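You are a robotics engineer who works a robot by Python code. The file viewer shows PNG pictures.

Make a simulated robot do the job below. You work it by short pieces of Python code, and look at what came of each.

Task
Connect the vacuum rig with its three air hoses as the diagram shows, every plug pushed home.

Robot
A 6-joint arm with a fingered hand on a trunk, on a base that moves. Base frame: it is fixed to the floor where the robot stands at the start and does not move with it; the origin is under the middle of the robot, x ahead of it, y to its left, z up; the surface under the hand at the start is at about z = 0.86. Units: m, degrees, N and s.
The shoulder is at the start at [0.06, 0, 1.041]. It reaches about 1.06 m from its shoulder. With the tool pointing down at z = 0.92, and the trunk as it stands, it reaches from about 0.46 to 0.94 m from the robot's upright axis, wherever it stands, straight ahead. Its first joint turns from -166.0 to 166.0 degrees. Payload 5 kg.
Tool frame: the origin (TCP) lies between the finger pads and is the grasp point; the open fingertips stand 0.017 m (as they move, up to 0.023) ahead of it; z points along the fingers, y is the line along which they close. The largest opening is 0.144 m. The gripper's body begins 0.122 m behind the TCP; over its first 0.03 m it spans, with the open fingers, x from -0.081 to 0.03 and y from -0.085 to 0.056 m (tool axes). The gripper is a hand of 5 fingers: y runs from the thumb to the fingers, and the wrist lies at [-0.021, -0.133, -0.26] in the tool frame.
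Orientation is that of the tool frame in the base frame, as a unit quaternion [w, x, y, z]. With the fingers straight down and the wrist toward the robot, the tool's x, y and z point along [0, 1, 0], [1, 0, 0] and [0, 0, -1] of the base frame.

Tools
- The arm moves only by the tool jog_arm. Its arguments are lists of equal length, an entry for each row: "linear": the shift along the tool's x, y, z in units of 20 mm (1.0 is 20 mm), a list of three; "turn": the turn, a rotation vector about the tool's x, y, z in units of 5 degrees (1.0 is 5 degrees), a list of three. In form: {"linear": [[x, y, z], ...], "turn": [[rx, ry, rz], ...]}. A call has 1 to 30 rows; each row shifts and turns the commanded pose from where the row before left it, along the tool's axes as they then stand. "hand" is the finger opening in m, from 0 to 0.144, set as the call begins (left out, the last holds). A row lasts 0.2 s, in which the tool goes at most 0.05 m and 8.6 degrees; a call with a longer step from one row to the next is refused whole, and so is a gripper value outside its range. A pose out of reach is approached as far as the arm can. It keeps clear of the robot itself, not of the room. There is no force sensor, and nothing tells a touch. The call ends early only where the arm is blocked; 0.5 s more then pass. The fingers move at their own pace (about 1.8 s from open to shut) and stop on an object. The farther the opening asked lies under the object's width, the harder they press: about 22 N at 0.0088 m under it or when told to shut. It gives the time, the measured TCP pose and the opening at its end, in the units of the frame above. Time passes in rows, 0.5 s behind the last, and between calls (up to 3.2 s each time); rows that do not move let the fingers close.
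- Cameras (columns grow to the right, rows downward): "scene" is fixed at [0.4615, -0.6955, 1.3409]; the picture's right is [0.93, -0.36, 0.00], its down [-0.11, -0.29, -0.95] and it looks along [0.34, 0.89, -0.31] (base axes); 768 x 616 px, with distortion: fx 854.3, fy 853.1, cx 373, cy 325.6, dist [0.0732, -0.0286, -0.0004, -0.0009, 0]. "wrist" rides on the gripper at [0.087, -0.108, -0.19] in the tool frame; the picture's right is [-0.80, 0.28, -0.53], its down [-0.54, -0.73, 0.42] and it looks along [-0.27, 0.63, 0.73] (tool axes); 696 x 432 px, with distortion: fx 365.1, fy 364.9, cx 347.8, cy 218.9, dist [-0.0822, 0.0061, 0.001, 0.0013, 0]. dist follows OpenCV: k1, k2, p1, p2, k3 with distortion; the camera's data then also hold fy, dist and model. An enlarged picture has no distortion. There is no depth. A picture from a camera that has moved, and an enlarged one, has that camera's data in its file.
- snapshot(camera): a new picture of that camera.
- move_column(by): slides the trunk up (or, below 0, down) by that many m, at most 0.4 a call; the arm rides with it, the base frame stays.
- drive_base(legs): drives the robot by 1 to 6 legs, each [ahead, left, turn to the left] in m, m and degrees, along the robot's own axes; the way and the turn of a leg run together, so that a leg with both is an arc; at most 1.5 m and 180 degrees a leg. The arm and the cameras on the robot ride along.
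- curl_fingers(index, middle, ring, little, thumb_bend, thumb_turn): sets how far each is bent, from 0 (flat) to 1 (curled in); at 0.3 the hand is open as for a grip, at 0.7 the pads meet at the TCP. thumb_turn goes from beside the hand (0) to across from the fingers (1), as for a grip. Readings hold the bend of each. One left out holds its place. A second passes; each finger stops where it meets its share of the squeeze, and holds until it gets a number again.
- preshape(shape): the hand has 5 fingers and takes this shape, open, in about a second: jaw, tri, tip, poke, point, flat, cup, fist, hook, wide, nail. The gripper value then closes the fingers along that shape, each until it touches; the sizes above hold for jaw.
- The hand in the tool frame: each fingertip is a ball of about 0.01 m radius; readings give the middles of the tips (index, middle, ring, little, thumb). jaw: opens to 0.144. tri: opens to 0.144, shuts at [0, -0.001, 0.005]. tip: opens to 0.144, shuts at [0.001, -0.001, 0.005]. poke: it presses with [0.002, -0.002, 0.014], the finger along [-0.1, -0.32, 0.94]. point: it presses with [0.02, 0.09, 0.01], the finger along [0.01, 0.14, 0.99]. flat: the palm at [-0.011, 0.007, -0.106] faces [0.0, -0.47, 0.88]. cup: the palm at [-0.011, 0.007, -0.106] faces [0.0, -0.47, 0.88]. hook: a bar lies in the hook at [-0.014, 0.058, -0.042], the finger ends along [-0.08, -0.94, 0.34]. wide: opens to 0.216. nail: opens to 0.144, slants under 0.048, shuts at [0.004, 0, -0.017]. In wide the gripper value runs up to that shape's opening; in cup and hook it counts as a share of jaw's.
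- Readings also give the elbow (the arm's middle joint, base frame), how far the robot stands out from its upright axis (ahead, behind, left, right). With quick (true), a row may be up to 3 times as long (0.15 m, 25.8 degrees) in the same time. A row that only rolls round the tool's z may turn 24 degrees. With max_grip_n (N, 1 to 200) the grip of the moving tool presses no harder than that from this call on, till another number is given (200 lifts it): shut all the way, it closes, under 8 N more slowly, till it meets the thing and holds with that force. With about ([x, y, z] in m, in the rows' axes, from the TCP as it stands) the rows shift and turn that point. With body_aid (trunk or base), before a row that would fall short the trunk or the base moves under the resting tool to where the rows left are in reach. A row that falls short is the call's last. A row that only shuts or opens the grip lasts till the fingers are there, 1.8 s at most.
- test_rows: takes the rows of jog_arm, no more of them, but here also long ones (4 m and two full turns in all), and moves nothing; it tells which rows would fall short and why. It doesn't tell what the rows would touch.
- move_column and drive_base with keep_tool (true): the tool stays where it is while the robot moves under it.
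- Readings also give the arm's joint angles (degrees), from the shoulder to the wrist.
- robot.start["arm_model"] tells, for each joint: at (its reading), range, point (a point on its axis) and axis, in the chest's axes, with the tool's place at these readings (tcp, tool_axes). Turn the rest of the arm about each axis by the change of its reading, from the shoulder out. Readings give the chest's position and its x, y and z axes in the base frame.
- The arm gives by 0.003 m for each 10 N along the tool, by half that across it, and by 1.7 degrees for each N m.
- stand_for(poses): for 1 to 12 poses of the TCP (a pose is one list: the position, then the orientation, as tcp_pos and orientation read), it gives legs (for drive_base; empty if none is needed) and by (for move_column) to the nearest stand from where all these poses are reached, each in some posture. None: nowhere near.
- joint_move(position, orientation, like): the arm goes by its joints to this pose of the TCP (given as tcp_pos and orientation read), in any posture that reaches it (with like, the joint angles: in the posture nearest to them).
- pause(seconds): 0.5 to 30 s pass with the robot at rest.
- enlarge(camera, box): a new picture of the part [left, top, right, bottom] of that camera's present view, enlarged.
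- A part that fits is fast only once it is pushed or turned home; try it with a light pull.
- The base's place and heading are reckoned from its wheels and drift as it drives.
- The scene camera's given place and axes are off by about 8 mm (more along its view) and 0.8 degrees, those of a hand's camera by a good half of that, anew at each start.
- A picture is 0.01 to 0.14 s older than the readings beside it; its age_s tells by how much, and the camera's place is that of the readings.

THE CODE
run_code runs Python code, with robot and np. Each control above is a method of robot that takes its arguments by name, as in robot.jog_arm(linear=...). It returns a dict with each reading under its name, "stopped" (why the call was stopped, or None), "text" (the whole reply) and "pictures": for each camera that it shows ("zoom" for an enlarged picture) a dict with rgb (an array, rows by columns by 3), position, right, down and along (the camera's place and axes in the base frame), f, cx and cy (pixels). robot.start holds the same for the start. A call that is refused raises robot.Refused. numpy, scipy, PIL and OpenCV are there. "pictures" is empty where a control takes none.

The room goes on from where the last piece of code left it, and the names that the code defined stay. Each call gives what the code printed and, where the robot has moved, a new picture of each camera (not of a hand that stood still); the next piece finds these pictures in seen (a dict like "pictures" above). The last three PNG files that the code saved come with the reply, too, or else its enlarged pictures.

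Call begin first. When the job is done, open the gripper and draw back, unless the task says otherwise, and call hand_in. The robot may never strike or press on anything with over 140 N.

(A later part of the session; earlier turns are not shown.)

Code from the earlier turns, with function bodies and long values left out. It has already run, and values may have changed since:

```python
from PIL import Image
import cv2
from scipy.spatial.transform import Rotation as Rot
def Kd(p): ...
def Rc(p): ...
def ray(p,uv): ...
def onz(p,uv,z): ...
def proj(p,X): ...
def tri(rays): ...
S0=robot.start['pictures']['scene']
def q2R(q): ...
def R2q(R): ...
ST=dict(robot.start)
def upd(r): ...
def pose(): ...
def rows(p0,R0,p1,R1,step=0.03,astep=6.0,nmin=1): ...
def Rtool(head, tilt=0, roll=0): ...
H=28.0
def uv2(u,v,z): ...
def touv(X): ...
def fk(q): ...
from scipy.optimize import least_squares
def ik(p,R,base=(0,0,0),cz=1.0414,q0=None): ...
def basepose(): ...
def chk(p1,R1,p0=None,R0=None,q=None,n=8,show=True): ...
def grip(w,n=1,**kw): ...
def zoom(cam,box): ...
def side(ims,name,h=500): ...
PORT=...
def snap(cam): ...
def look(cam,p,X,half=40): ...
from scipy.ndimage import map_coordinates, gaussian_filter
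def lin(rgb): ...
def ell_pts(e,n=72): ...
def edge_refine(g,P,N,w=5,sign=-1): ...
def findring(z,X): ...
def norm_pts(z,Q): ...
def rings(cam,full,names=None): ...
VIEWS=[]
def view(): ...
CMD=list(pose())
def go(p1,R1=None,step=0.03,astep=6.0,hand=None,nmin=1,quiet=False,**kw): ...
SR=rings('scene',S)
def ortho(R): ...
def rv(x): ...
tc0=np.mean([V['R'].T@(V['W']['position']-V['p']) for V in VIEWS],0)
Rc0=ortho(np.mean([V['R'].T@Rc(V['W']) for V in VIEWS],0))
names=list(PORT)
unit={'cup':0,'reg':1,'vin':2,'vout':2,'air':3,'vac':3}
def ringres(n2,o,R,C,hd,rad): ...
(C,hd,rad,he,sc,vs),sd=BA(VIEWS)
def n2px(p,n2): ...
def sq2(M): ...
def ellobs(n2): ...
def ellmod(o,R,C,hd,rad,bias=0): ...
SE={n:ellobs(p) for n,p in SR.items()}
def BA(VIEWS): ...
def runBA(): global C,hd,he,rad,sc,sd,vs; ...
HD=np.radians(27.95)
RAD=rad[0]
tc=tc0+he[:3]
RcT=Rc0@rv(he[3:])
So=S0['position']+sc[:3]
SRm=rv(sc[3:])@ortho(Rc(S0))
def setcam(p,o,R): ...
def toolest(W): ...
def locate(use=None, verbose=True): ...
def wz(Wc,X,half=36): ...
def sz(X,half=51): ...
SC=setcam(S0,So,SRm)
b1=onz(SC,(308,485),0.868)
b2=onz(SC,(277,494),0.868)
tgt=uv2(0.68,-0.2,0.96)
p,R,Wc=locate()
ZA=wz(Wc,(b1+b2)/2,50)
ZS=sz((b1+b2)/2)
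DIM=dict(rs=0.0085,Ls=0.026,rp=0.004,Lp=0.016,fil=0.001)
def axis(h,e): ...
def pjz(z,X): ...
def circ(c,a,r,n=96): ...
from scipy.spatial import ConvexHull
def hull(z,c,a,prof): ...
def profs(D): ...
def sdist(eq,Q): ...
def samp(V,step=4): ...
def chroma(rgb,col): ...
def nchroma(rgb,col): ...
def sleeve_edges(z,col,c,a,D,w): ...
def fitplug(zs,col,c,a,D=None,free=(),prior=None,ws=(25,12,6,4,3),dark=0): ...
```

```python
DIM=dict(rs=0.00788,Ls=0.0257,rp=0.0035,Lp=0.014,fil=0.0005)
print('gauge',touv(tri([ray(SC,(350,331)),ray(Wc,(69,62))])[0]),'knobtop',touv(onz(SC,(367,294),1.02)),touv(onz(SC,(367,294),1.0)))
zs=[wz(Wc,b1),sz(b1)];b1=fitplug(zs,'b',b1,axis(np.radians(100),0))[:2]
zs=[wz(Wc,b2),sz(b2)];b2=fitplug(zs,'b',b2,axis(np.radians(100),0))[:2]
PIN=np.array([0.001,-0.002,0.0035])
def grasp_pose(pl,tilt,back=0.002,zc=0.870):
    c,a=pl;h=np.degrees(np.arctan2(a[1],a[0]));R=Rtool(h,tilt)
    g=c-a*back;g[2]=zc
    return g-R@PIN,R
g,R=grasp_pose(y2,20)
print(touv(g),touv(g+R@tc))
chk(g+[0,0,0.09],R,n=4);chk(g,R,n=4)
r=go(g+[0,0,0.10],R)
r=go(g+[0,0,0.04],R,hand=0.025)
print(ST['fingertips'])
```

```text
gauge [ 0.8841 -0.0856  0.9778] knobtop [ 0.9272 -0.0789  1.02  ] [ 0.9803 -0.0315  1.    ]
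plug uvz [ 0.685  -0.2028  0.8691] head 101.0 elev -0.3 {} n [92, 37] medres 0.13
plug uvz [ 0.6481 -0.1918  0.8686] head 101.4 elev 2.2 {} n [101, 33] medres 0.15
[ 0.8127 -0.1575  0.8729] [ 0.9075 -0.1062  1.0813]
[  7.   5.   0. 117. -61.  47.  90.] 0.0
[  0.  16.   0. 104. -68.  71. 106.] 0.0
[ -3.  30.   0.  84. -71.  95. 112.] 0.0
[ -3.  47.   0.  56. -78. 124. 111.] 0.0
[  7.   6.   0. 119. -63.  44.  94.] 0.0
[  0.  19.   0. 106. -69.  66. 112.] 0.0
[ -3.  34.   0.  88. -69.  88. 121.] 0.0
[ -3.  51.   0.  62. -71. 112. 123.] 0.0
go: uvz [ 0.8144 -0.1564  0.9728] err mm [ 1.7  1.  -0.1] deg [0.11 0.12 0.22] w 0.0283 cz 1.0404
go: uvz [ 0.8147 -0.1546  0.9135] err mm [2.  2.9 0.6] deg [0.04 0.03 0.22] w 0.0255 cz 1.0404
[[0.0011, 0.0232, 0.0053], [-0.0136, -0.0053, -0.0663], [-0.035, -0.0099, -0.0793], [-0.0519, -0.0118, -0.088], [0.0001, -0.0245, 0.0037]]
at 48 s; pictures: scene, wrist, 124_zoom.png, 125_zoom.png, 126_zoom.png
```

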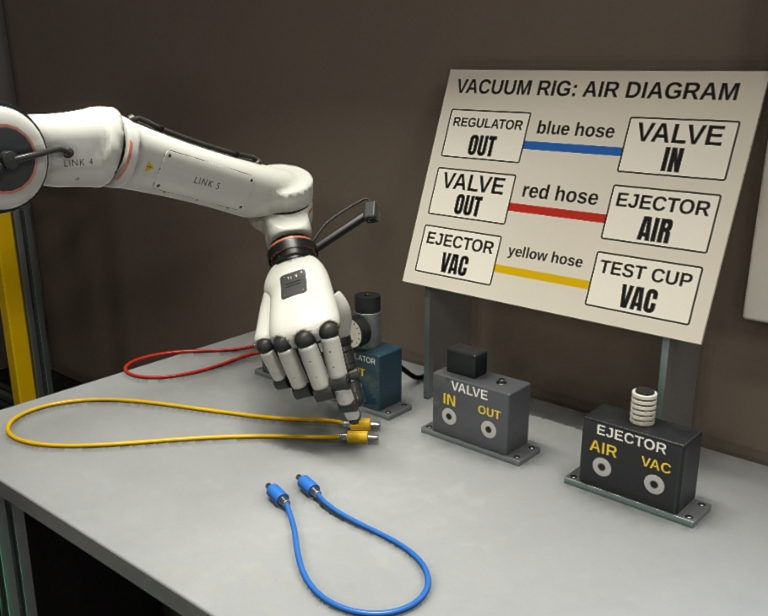

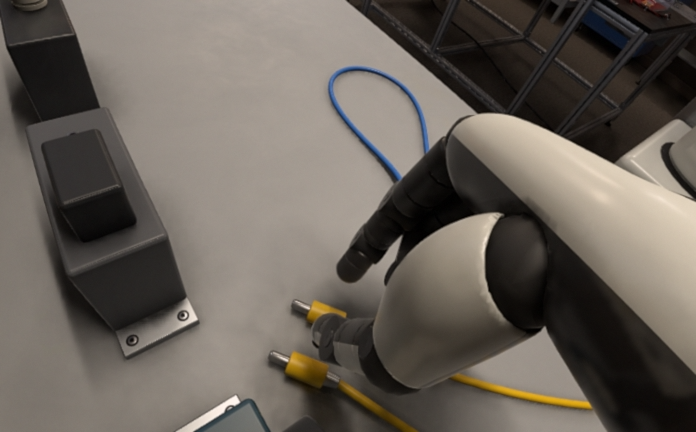

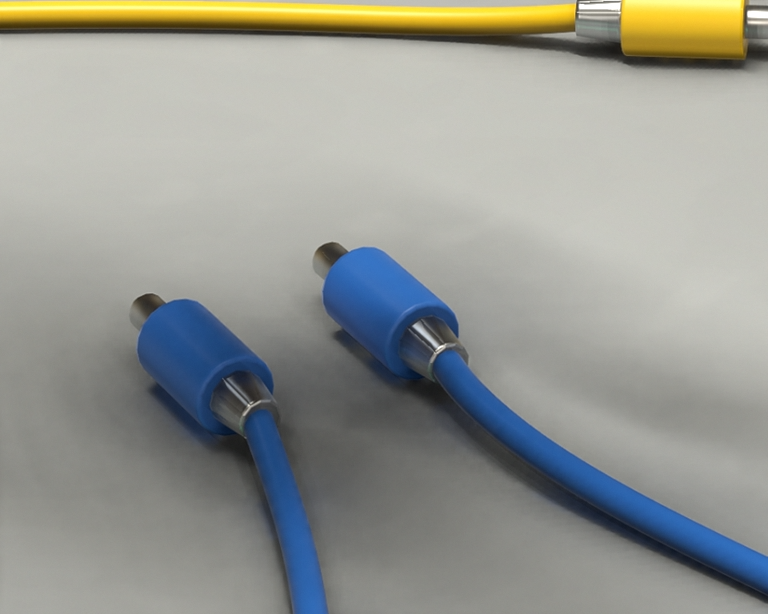

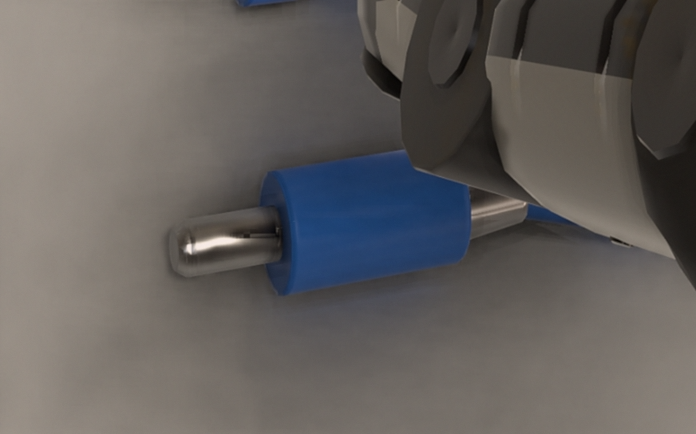

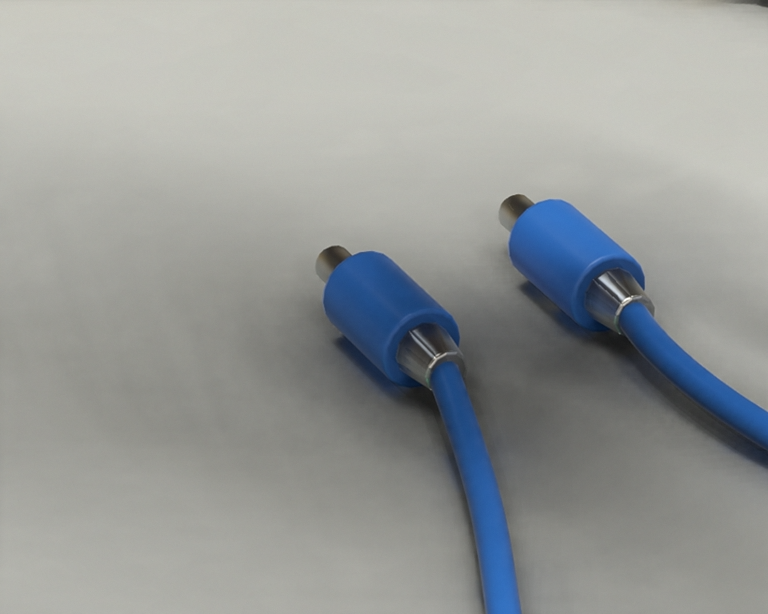

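```python
def est():
    W=snap('wrist');p,R=toolest(W);return p,R,setcam(W,p+R@tc,R@RcT)
def goest(p1,R1,pe,Re,**kw):
    # move so that the estimated pose (pe,Re) becomes (p1,R1); re-anchor CMD
    CMD[:]=[pe,Re];return go(p1,R1,**kw)
p,R_,Wc=est();print(touv(p))
c,a,E,ims=fitplug([wz(Wc,y1[0])],'y',*y1,prior=lambda c,a:np.array([(c[2]-0.8681)/0.0005]))
print('y1 diff',touv(c-y1[0])*1000)
goest(g+[0,0,0.012],R,p,R_,step=0.01)
p,R_,Wc=est();print(touv(p-g)*1000)
c,a,E,ims=fitplug([wz(Wc,y1[0])],'y',*y1,prior=lambda c,a:np.array([(c[2]-0.8681)/0.0005]))
print('y1 diff',touv(c-y1[0])*1000)
side([wz(Wc,y2[0],50)['rgb'],sz(y2[0])['rgb']],'a.png',600)
```

```text
[ 0.8159 -0.1549  0.9133]
plug uvz [ 0.8506 -0.1353  0.8693] head -25.8 elev -0.1 {} n [103] medres 0.16
y1 diff [1.6016 0.5169 1.1331]
go: uvz [ 0.8091 -0.1574  0.8832] err mm [-3.6  0.1 -1.7] deg [0.04 0.03 0.22] w 0.0255 cz 1.0404
[-3.233   0.4722 10.7398]
plug uvz [ 0.8482 -0.1356  0.8657] head -27.4 elev -2.4 {} n [113] medres 0.70
y1 diff [-0.7933  0.1835 -2.4542]
at 49 s; pictures: scene, wrist, a.png
```

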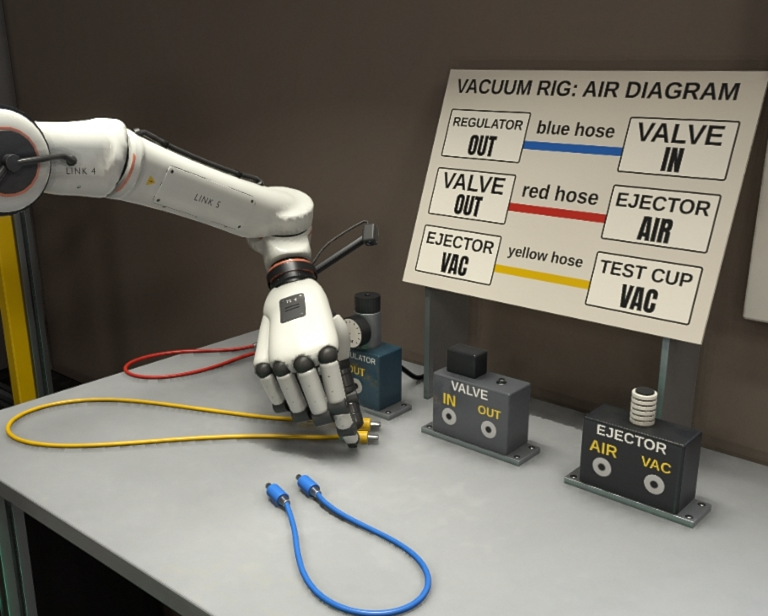

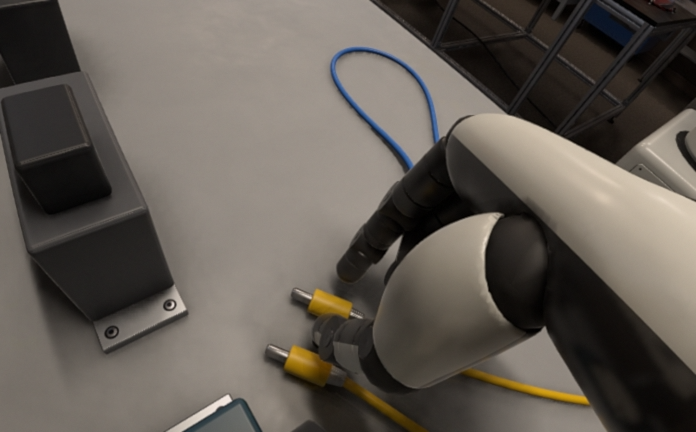

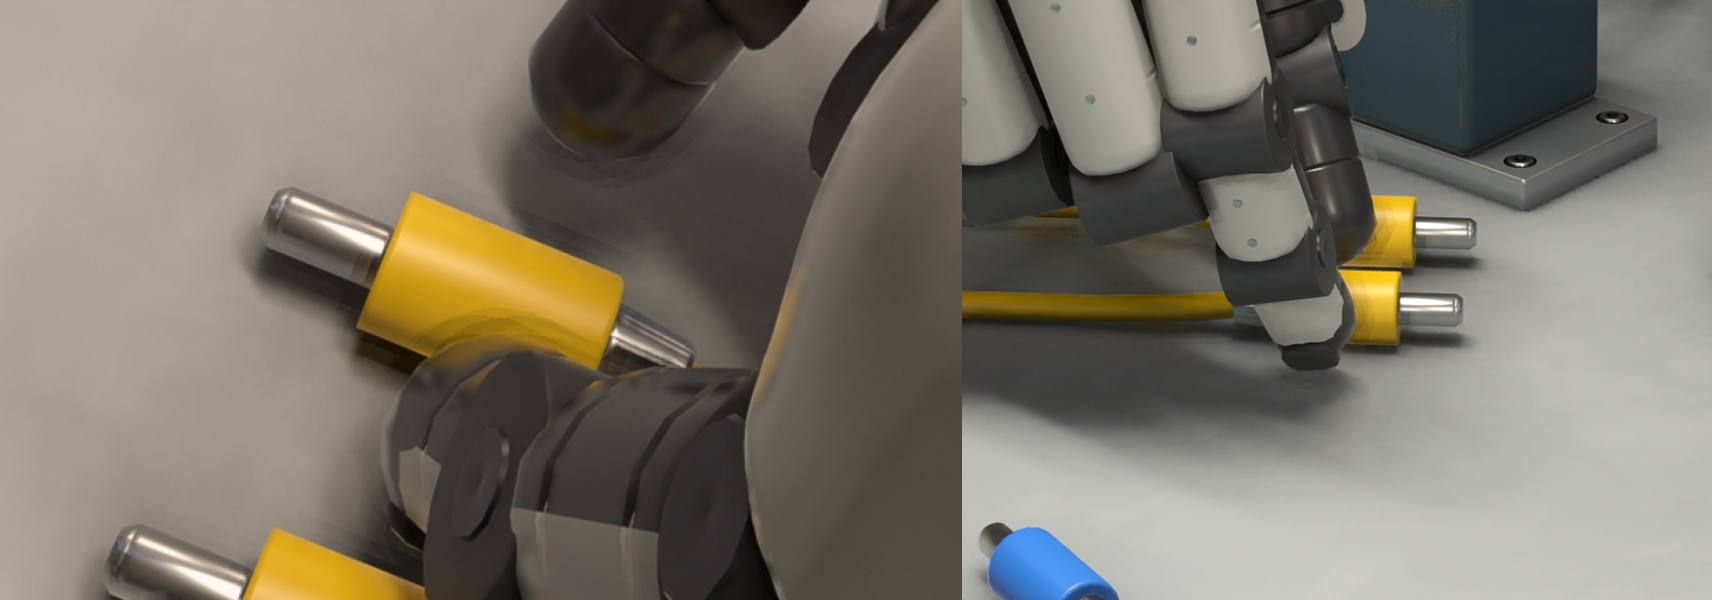

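```python
def locp(pls,sp=0.0012):
    p0,R0,Wc=est();zs=[wz(Wc,pl[0]) for pl,col in pls];d=np.zeros(6)
    def cam(z,d):
        p=p0+d[:3];R=rv(d[3:])@R0;return setcam(z,p+R@tc,R@RcT)
    for w in (25,12,6,4):
        Qs=[]
        for z,(pl,col) in zip(zs,pls):
            Q,o=sleeve_edges(cam(z,d),col,pl[0],pl[1],DIM,w);Qs.append(Q)
        def f(d):
            return np.concatenate([sdist(hull(cam(z,d),pl[0],pl[1],profs(DIM)['sl'])[1],Q)*0.5 for z,(pl,col),Q in zip(zs,pls,Qs)]+[d[:3]/sp,d[3:]/np.radians(0.12)])
        s=least_squares(f,d,x_scale=1e-3,loss='cauchy',f_scale=max(0.5,w/10));d=s.x
    p=p0+d[:3];R=rv(d[3:])@R0
    print('locp',touv(p),'corr',(touv(d[:3])*1000).round(1),np.degrees(d[3:]).round(2),'n',[len(Q) for Q in Qs],'med',np.median(np.abs(s.fun)).round(2)*2)
    return p,R,cam(Wc,d)
p,R_,Wc=locp([(y1,'y'),(y2,'y')]);print(touv(p-g)*1000)
goest(g+[0,0,0.002],R,p,R_,step=0.005)
p,R_,Wc=locp([(y1,'y'),(y2,'y')]);print(touv(p-g)*1000,ST['fingertips'])
side([wz(Wc,y2[0],50)['rgb'],sz(y2[0])['rgb']],'a.png',600)
```

```text
locp [ 0.8096 -0.1575  0.8835] corr [ 0.1 -0.5 -0.2] [-0.01  0.05  0.1 ] n [90, 95] med 0.34
[-3.0955 -0.0541 10.5589]
go: uvz [ 0.8132 -0.1557  0.8777] err mm [0.5 1.8 2.8] deg [-0.15 -0.31 -0.26] w 0.0255 cz 1.0405
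locp [ 0.8128 -0.1572  0.8779] corr [-0.4 -1.  -0. ] [-0.    0.02  0.03] n [92, 97] med 0.4
[0.0938 0.3296 4.9831] [[0.0011, 0.0232, 0.0053], [-0.0136, -0.0053, -0.0663], [-0.035, -0.0099, -0.0793], [-0.0519, -0.0118, -0.088], [0.0001, -0.0229, 0.0041]]
at 50 s; pictures: scene, wrist, a.png
```

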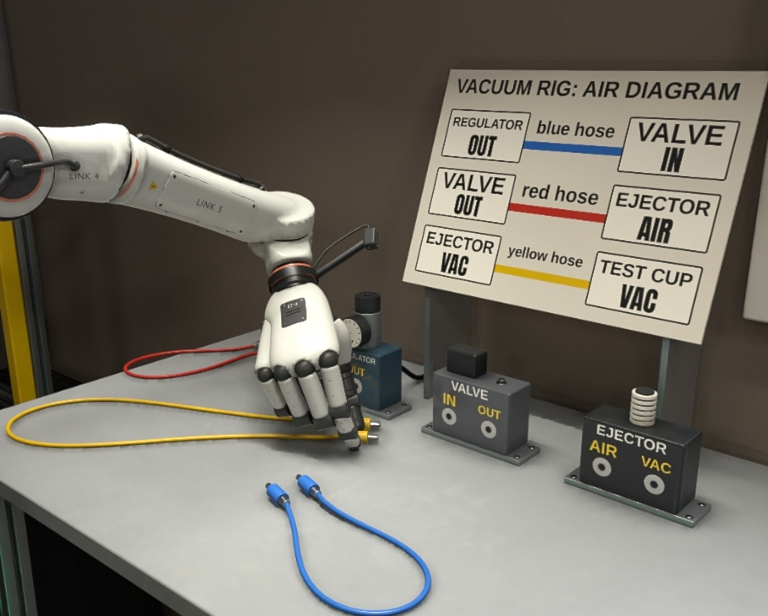

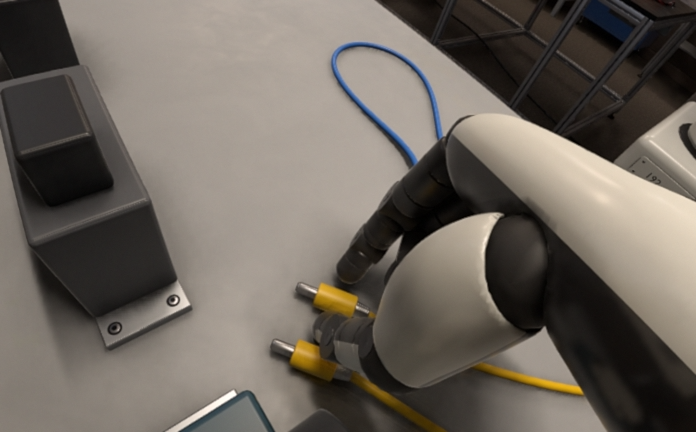

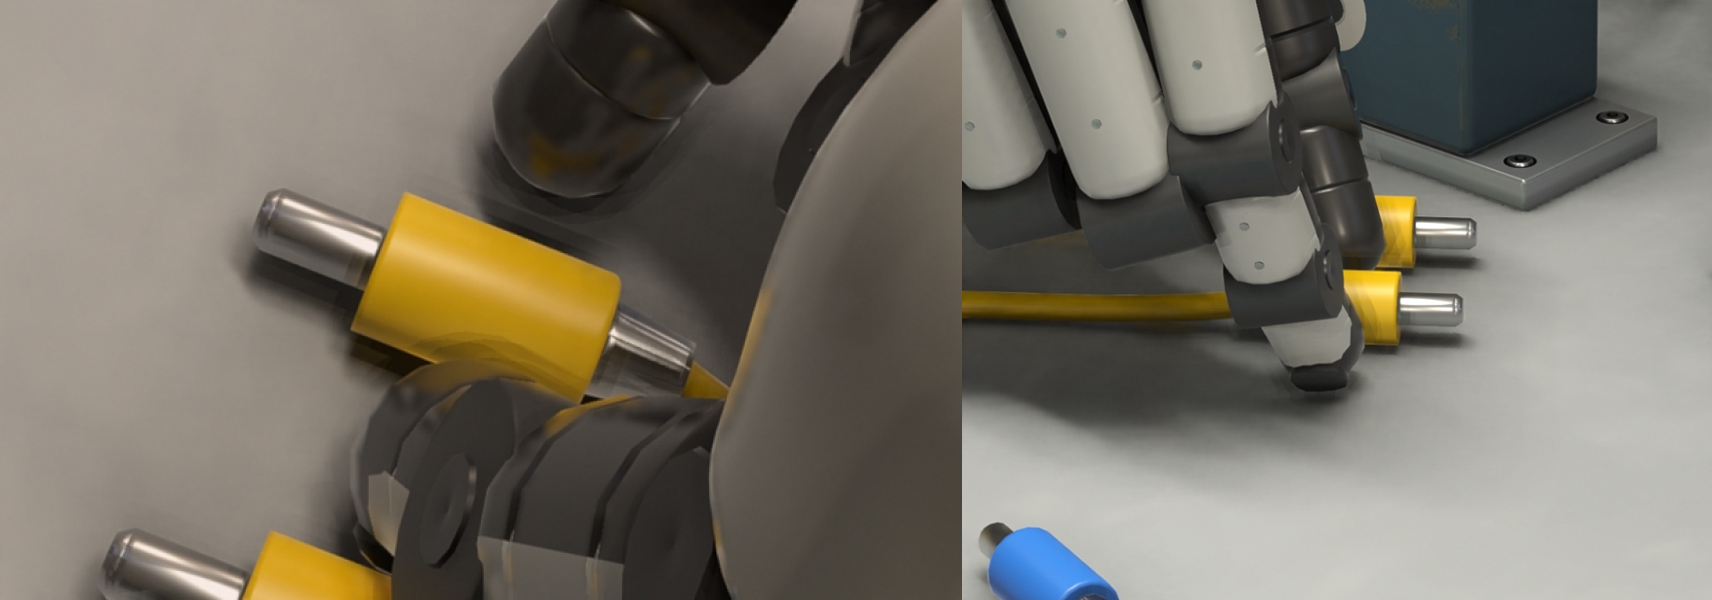

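```python
grip(0.017,n=2)
go(CMD[0]+[0,0,-0.001])
grip(0.0,n=3,max_grip_n=8)
p,R_,Wc=est();A=[wz(Wc,y2[0],50)['rgb'],sz(y2[0])['rgb']];side(A,'a.png',500)
grip(0.0,n=3,max_grip_n=200)
p,R_,Wc=est();print(touv(p));A=[wz(Wc,y2[0],50)['rgb'],sz(y2[0])['rgb']];side(A,'b.png',500)
```

```text
grip 0.0195 [0.69, 0.99, 1.0, 1.0, 0.65, 1.0] [[0.0017, 0.0131, 0.0044], [-0.0117, -0.0059, -0.0805], [-0.0363, -0.0092, -0.0913], [-0.0517, -0.0098, -0.0984], [0.0005, -0.0164, 0.0033]]
go: uvz [ 0.813  -0.1572  0.8771] err mm [0.3 0.3 3.2] deg [-0.22 -0.36 -0.12] w 0.0214 cz 1.0404
grip 0.015 [0.68, 1.0, 1.0, 1.0, 0.66, 1.0] [[0.0021, 0.0141, 0.0053], [-0.0114, -0.0027, -0.0823], [-0.035, -0.0058, -0.0931], [-0.0532, -0.0075, -0.1], [0.0004, -0.0162, 0.0029]]
grip 0.0127 [0.68, 1.0, 1.0, 1.0, 0.67, 1.0] [[0.0016, 0.0136, 0.0052], [-0.0114, -0.0027, -0.0823], [-0.035, -0.0058, -0.0931], [-0.0517, -0.0073, -0.0995], [0.0001, -0.0153, 0.0032]]
[ 0.8134 -0.1564  0.8772]
at 54 s; pictures: scene, wrist, a.png, b.png
```

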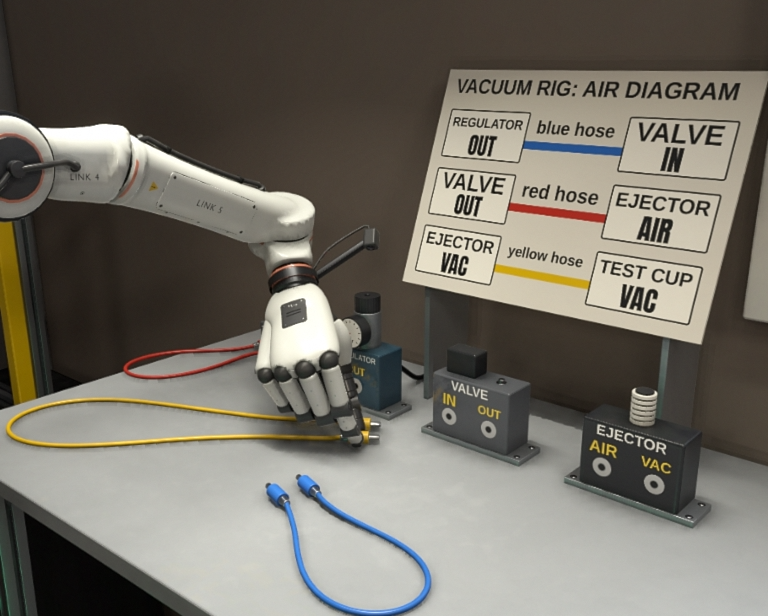

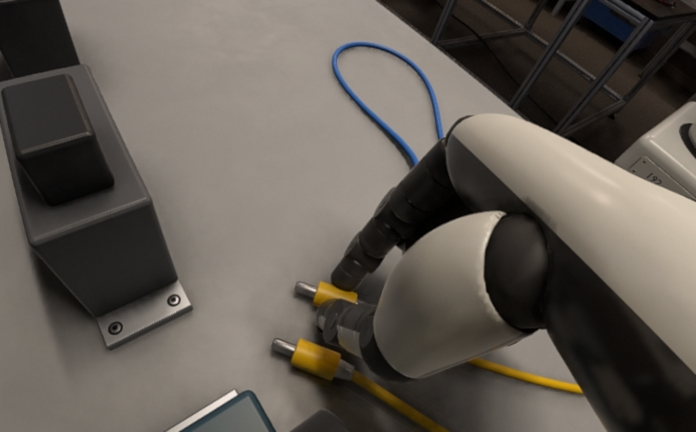

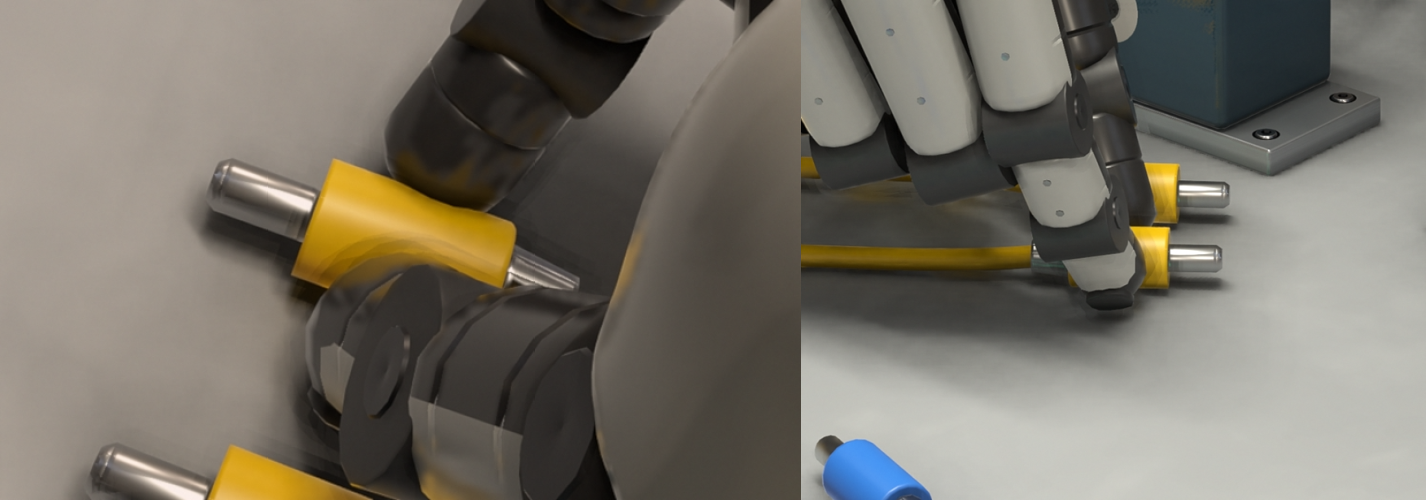

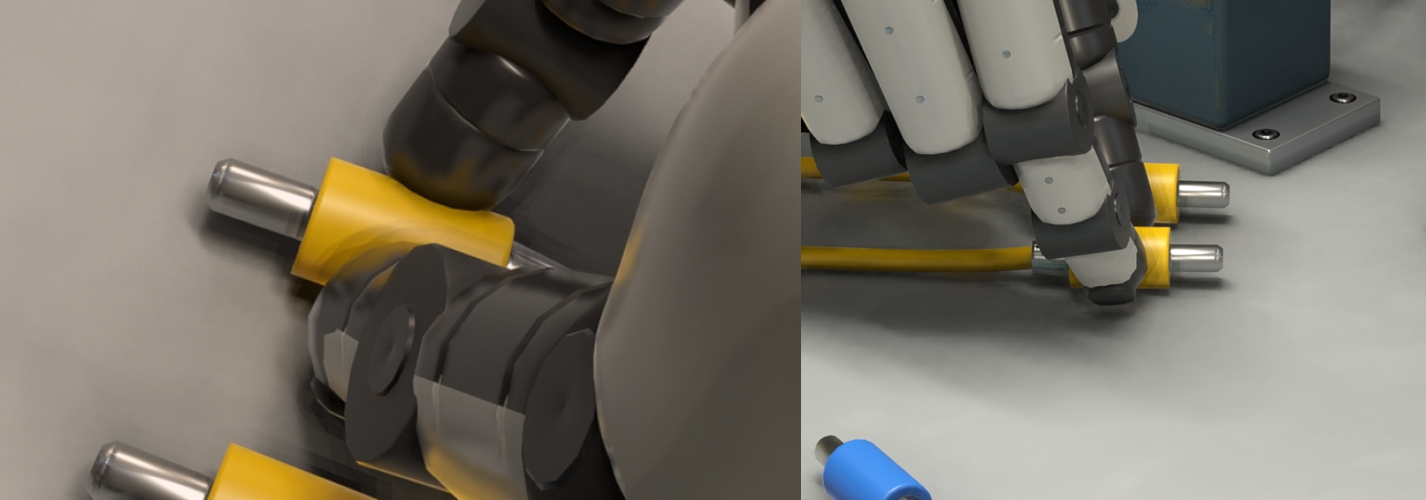

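```python
p,R_,Wc=est()
def inhand(col,p,R_,Wc,c0=None,a0=None,scene=True,tilt=20,name='a.png',prior=None):
    t=np.radians(tilt)
    c0=np.array([0.001,-0.001,0.009]) if c0 is None else c0
    a0=np.array([np.cos(t),0,np.sin(t)]) if a0 is None else a0
    c=p+R_@c0;a=R_@a0
    zs=[wz(Wc,c+a*0.005)]+([sz(c)] if scene else [])
    c,a,E,ims=fitplug(zs,col,c,a,dark=45,prior=prior)
    ct=R_.T@(c-p);at=R_.T@a
    print('in tool',(ct*1000).round(1),'pitch %.1f yaw %.1f'%(np.degrees(np.arctan2(at[2],at[0])),np.degrees(np.arcsin(at[1]))))
    side(ims,name,500);return ct,at
ct,at=inhand('y',p,R_,Wc)
go(CMD[0]+[0,0,0.02],step=0.005)
go(CMD[0]+uv2(-0.03,0,0.03),step=0.01)
p,R_,Wc=est()
ct,at=inhand('y',p,R_,Wc,ct,at,name='b.png')
print(ST['fingertips'])
```

```text
plug uvz [ 0.817  -0.1601  0.8679] head -23.3 elev -0.1 {} n [39, 16] medres 0.17
in tool [ 1.5 -0.7 10.6] pitch 20.5 yaw -2.5
go: uvz [ 0.8139 -0.1593  0.8955] err mm [ 1.2 -1.9  1.6] deg [-0.16 -0.12 -0.15] w 0.0131 cz 1.0403
go: uvz [ 0.7845 -0.1586  0.9266] err mm [ 1.8 -1.1  2.7] deg [-0.22 -0.36 -0.12] w 0.0115 cz 1.0403
plug uvz [ 0.7876 -0.1626  0.9147] head -25.8 elev 0.0 {} n [50, 18] medres 0.11
in tool [ 0.7 -0.4 12.6] pitch 20.4 yaw 0.1
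[[0.0008, 0.0137, 0.0048], [-0.0121, -0.0026, -0.0838], [-0.0363, -0.0062, -0.093], [-0.0535, -0.0067, -0.1], [0.0012, -0.0148, 0.0031]]
at 57 s; pictures: scene, wrist, a.png, b.png
```

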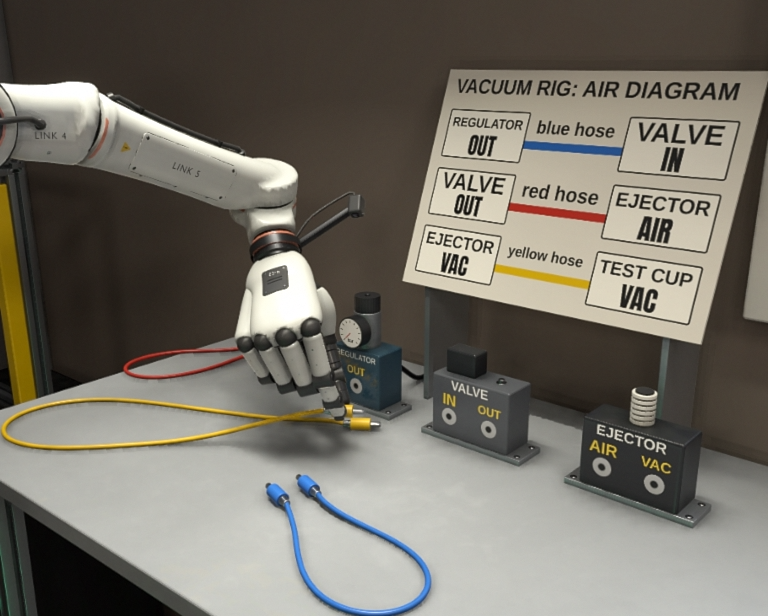

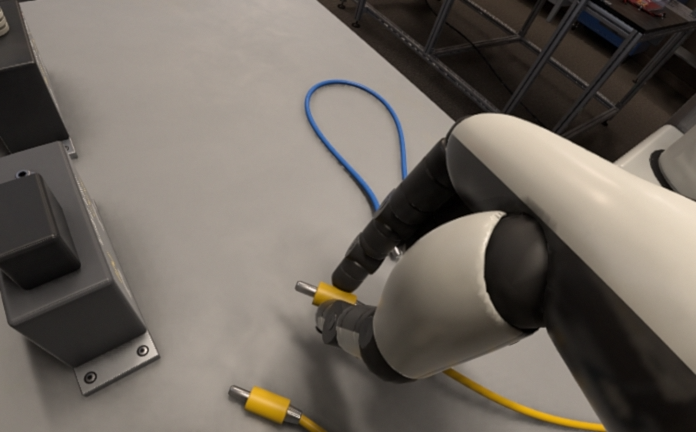

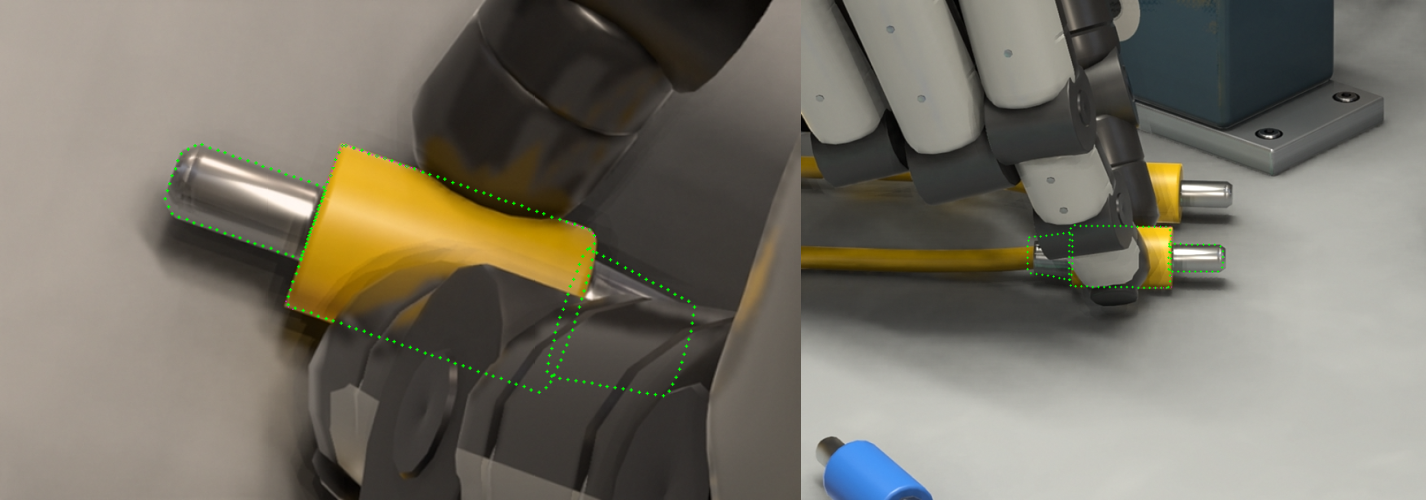

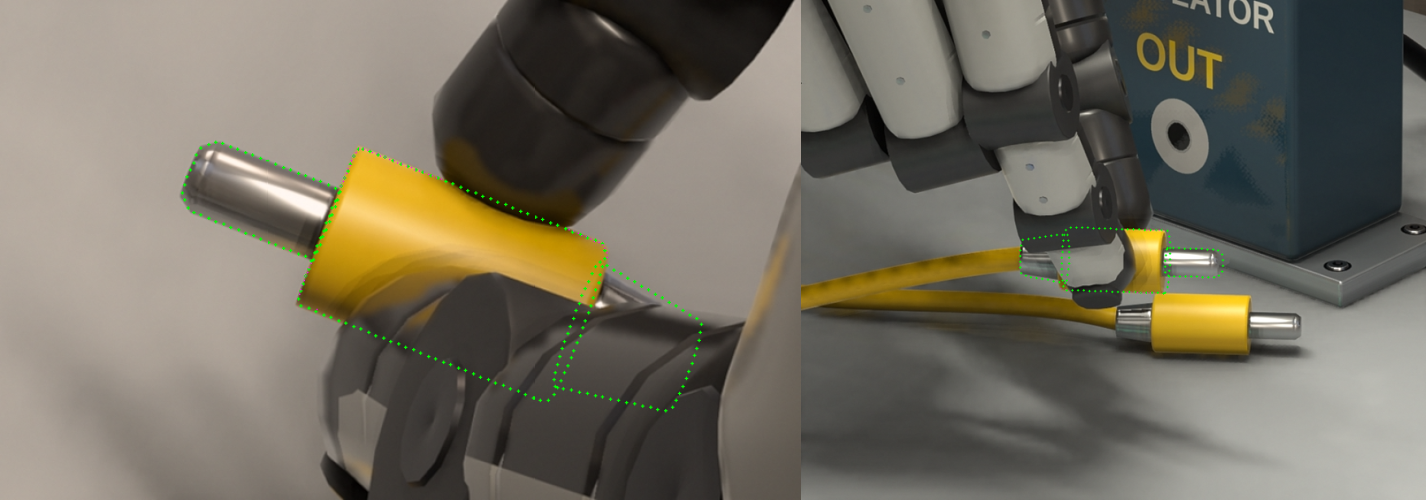

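```python
def topview(pics,z=0.863,name='map.png',ur=(0.40,1.10),vr=(-0.70,0.40),res=0.0012):
    us=np.arange(ur[1],ur[0],-res);vs_=np.arange(vr[1],vr[0],-res);U,Vv=np.meshgrid(us,vs_,indexing='ij')
    c,s=np.cos(np.radians(H)),np.sin(np.radians(H));X=np.c_[(c*U-s*Vv).ravel(),(s*U+c*Vv).ravel(),np.full(U.size,z)]
    outs=[]
    for p in pics:
        Y=(X-p['position'])@Rc(p);n=Y[:,:2]/Y[:,2:];r2=(n**2).sum(1);K,d=Kd(p);k=1+d[0]*r2+d[1]*r2**2
        px=n*k[:,None]*[K[0,0],K[1,1]]+K[:2,2];px[(Y[:,2]<0)|(r2>2)]=-10
        im=cv2.remap(p['rgb'],px[:,0].reshape(U.shape).astype(np.float32),px[:,1].reshape(U.shape).astype(np.float32),cv2.INTER_LINEAR)
        for u in np.arange(0.5,ur[1],0.1):
            y=int((ur[1]-u)/res);im[y,::4]=(0,255,0);cv2.putText(im,'%.1f'%u,(2,y-2),0,.45,(0,255,0))
        for v in np.arange(-0.6,vr[1]-.01,0.1):
            x=int((vr[1]-v)/res);im[::4,x]=(0,255,0);cv2.putText(im,'%.1f'%v,(x+2,12),0,.45,(0,255,0))
        outs.append(im)
    Image.fromarray(np.hstack(outs)).save(name)
def scn(): return setcam(snap('scene'),So,SRm)
topview([setcam(S0,So,SRm),scn()])
upd(robot.pause(seconds=3))
p,R_,Wc=est()
ct,at=inhand('y',p,R_,Wc,ct,at,name='b.png');print(ST['gripper_width'])
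```

```text
plug uvz [ 0.7876 -0.1623  0.9146] head -24.6 elev 0.0 {} n [52, 18] medres 0.09
in tool [ 0.5 -0.5 12.6] pitch 20.3 yaw -1.2
0.0114
at 60 s; pictures: scene, wrist, map.png, b.png
```

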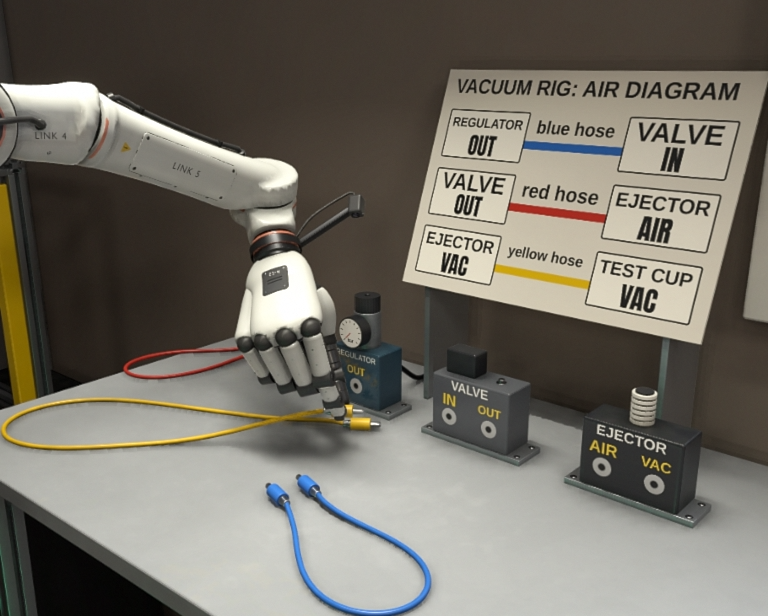

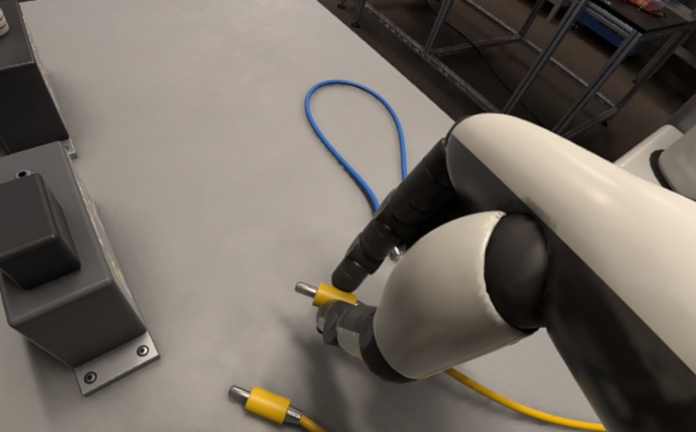

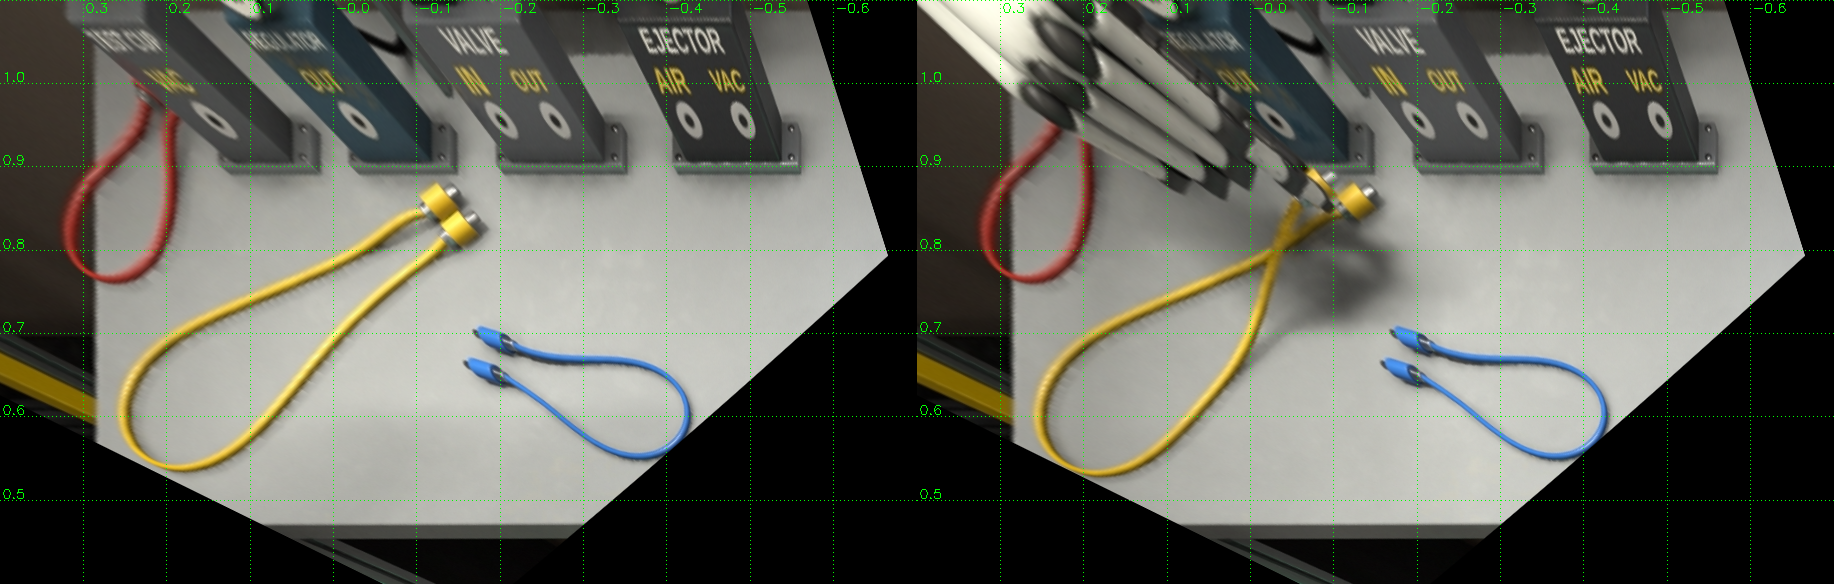

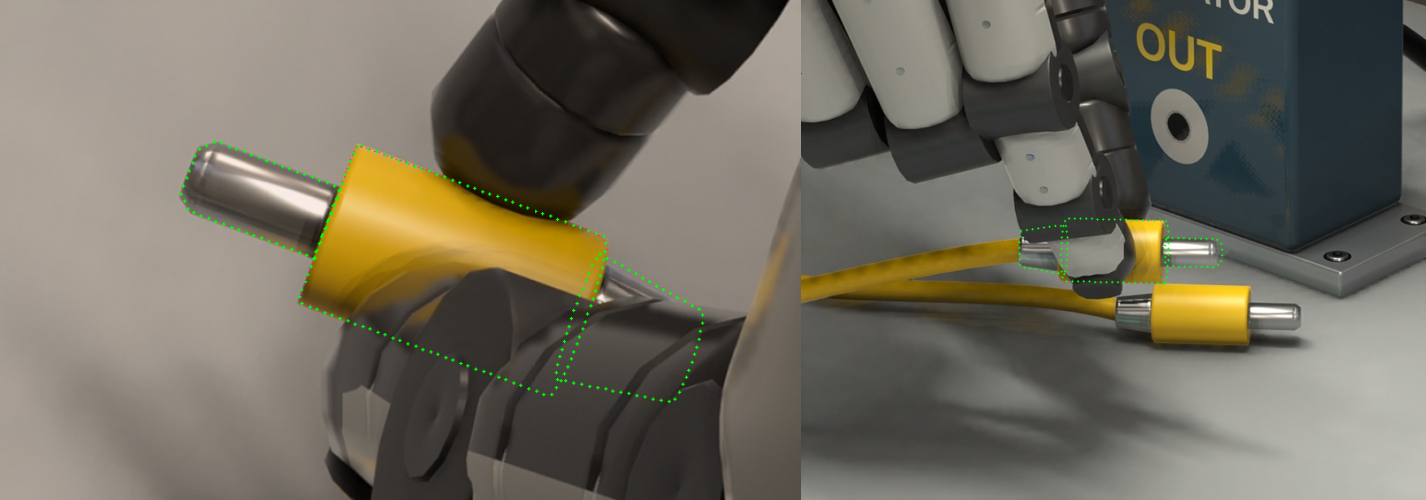

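```python
CMD[:]=[p,R_]
way=[(uv2(0.68,-0.19,0.925),Rtool(-35,20)),(uv2(0.56,-0.20,0.91),Rtool(-45,20))]
p0,R0=CMD;q=None
for a,b in way:
    q,e=chk(a,b,p0,R0,q,3);p0,R0=a,b
for a,b in way:
    r=go(a,b,step=0.015,astep=3)
    if r.get('stopped'): break
topview([scn()])
```

```text
[ -2.  38.   0.  76. -70. 112. 126.] 0.0
[ -1.  34.   0.  83. -68. 110. 130.] 0.0
[  1.  30.   0.  90. -66. 108. 133.] 0.0
[  1.  25.   0.  97. -64. 106. 137.] 0.0
[  2.  21.   0. 104. -62. 104. 141.] 0.0
[  4.  18.   0. 110. -60. 102. 145.] 0.0
go: uvz [ 0.677  -0.1911  0.9237] err mm [-3.  -1.1 -1.3] deg [0.38 0.06 0.18] w 0.0062 cz 1.0404
go: uvz [ 0.56  -0.2    0.911] err mm [-0.  0.  1.] deg [ 0.32 -0.13 -0.08] w 0.0064 cz 1.0408
at 65 s; pictures: scene, wrist, map.png
```

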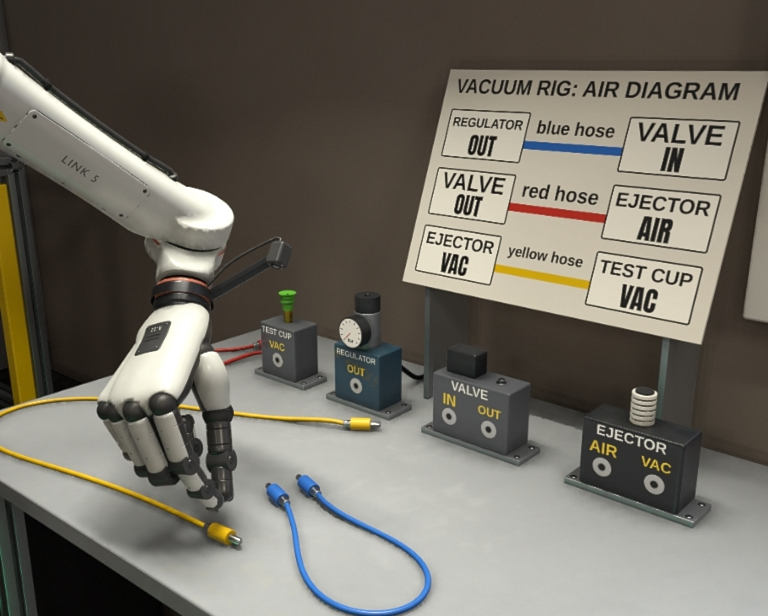

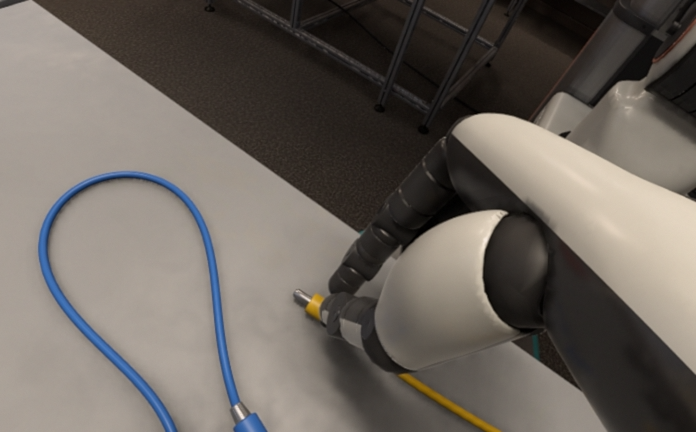

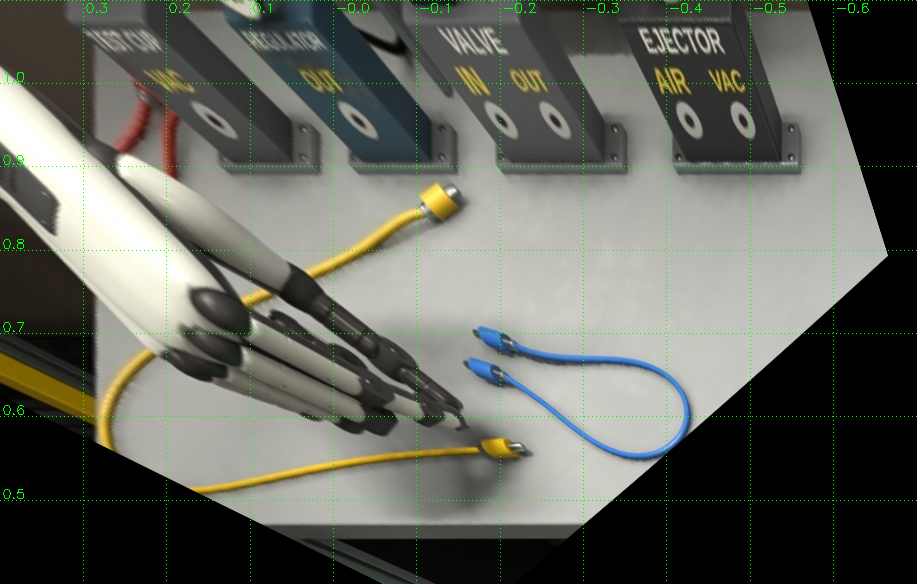

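```python
p,R_,Wc=est();print(ST['fingertips'],ST['bend'],ST['gripper_width'])
A=[wz(Wc,p+R_@[0,0,0.01],50)['rgb'],sz(p+[0,0,-0.015],60)['rgb']];side(A,'b.png',600)
```

```text
[[0.0016, 0.0083, 0.0038], [-0.0116, -0.0047, -0.076], [-0.0364, -0.0089, -0.0866], [-0.0514, -0.0098, -0.0951], [0.0006, -0.0112, 0.0025]] [0.71, 0.97, 0.99, 1.0, 0.68, 1.0] 0.0064
at 65 s; pictures: b.png
```

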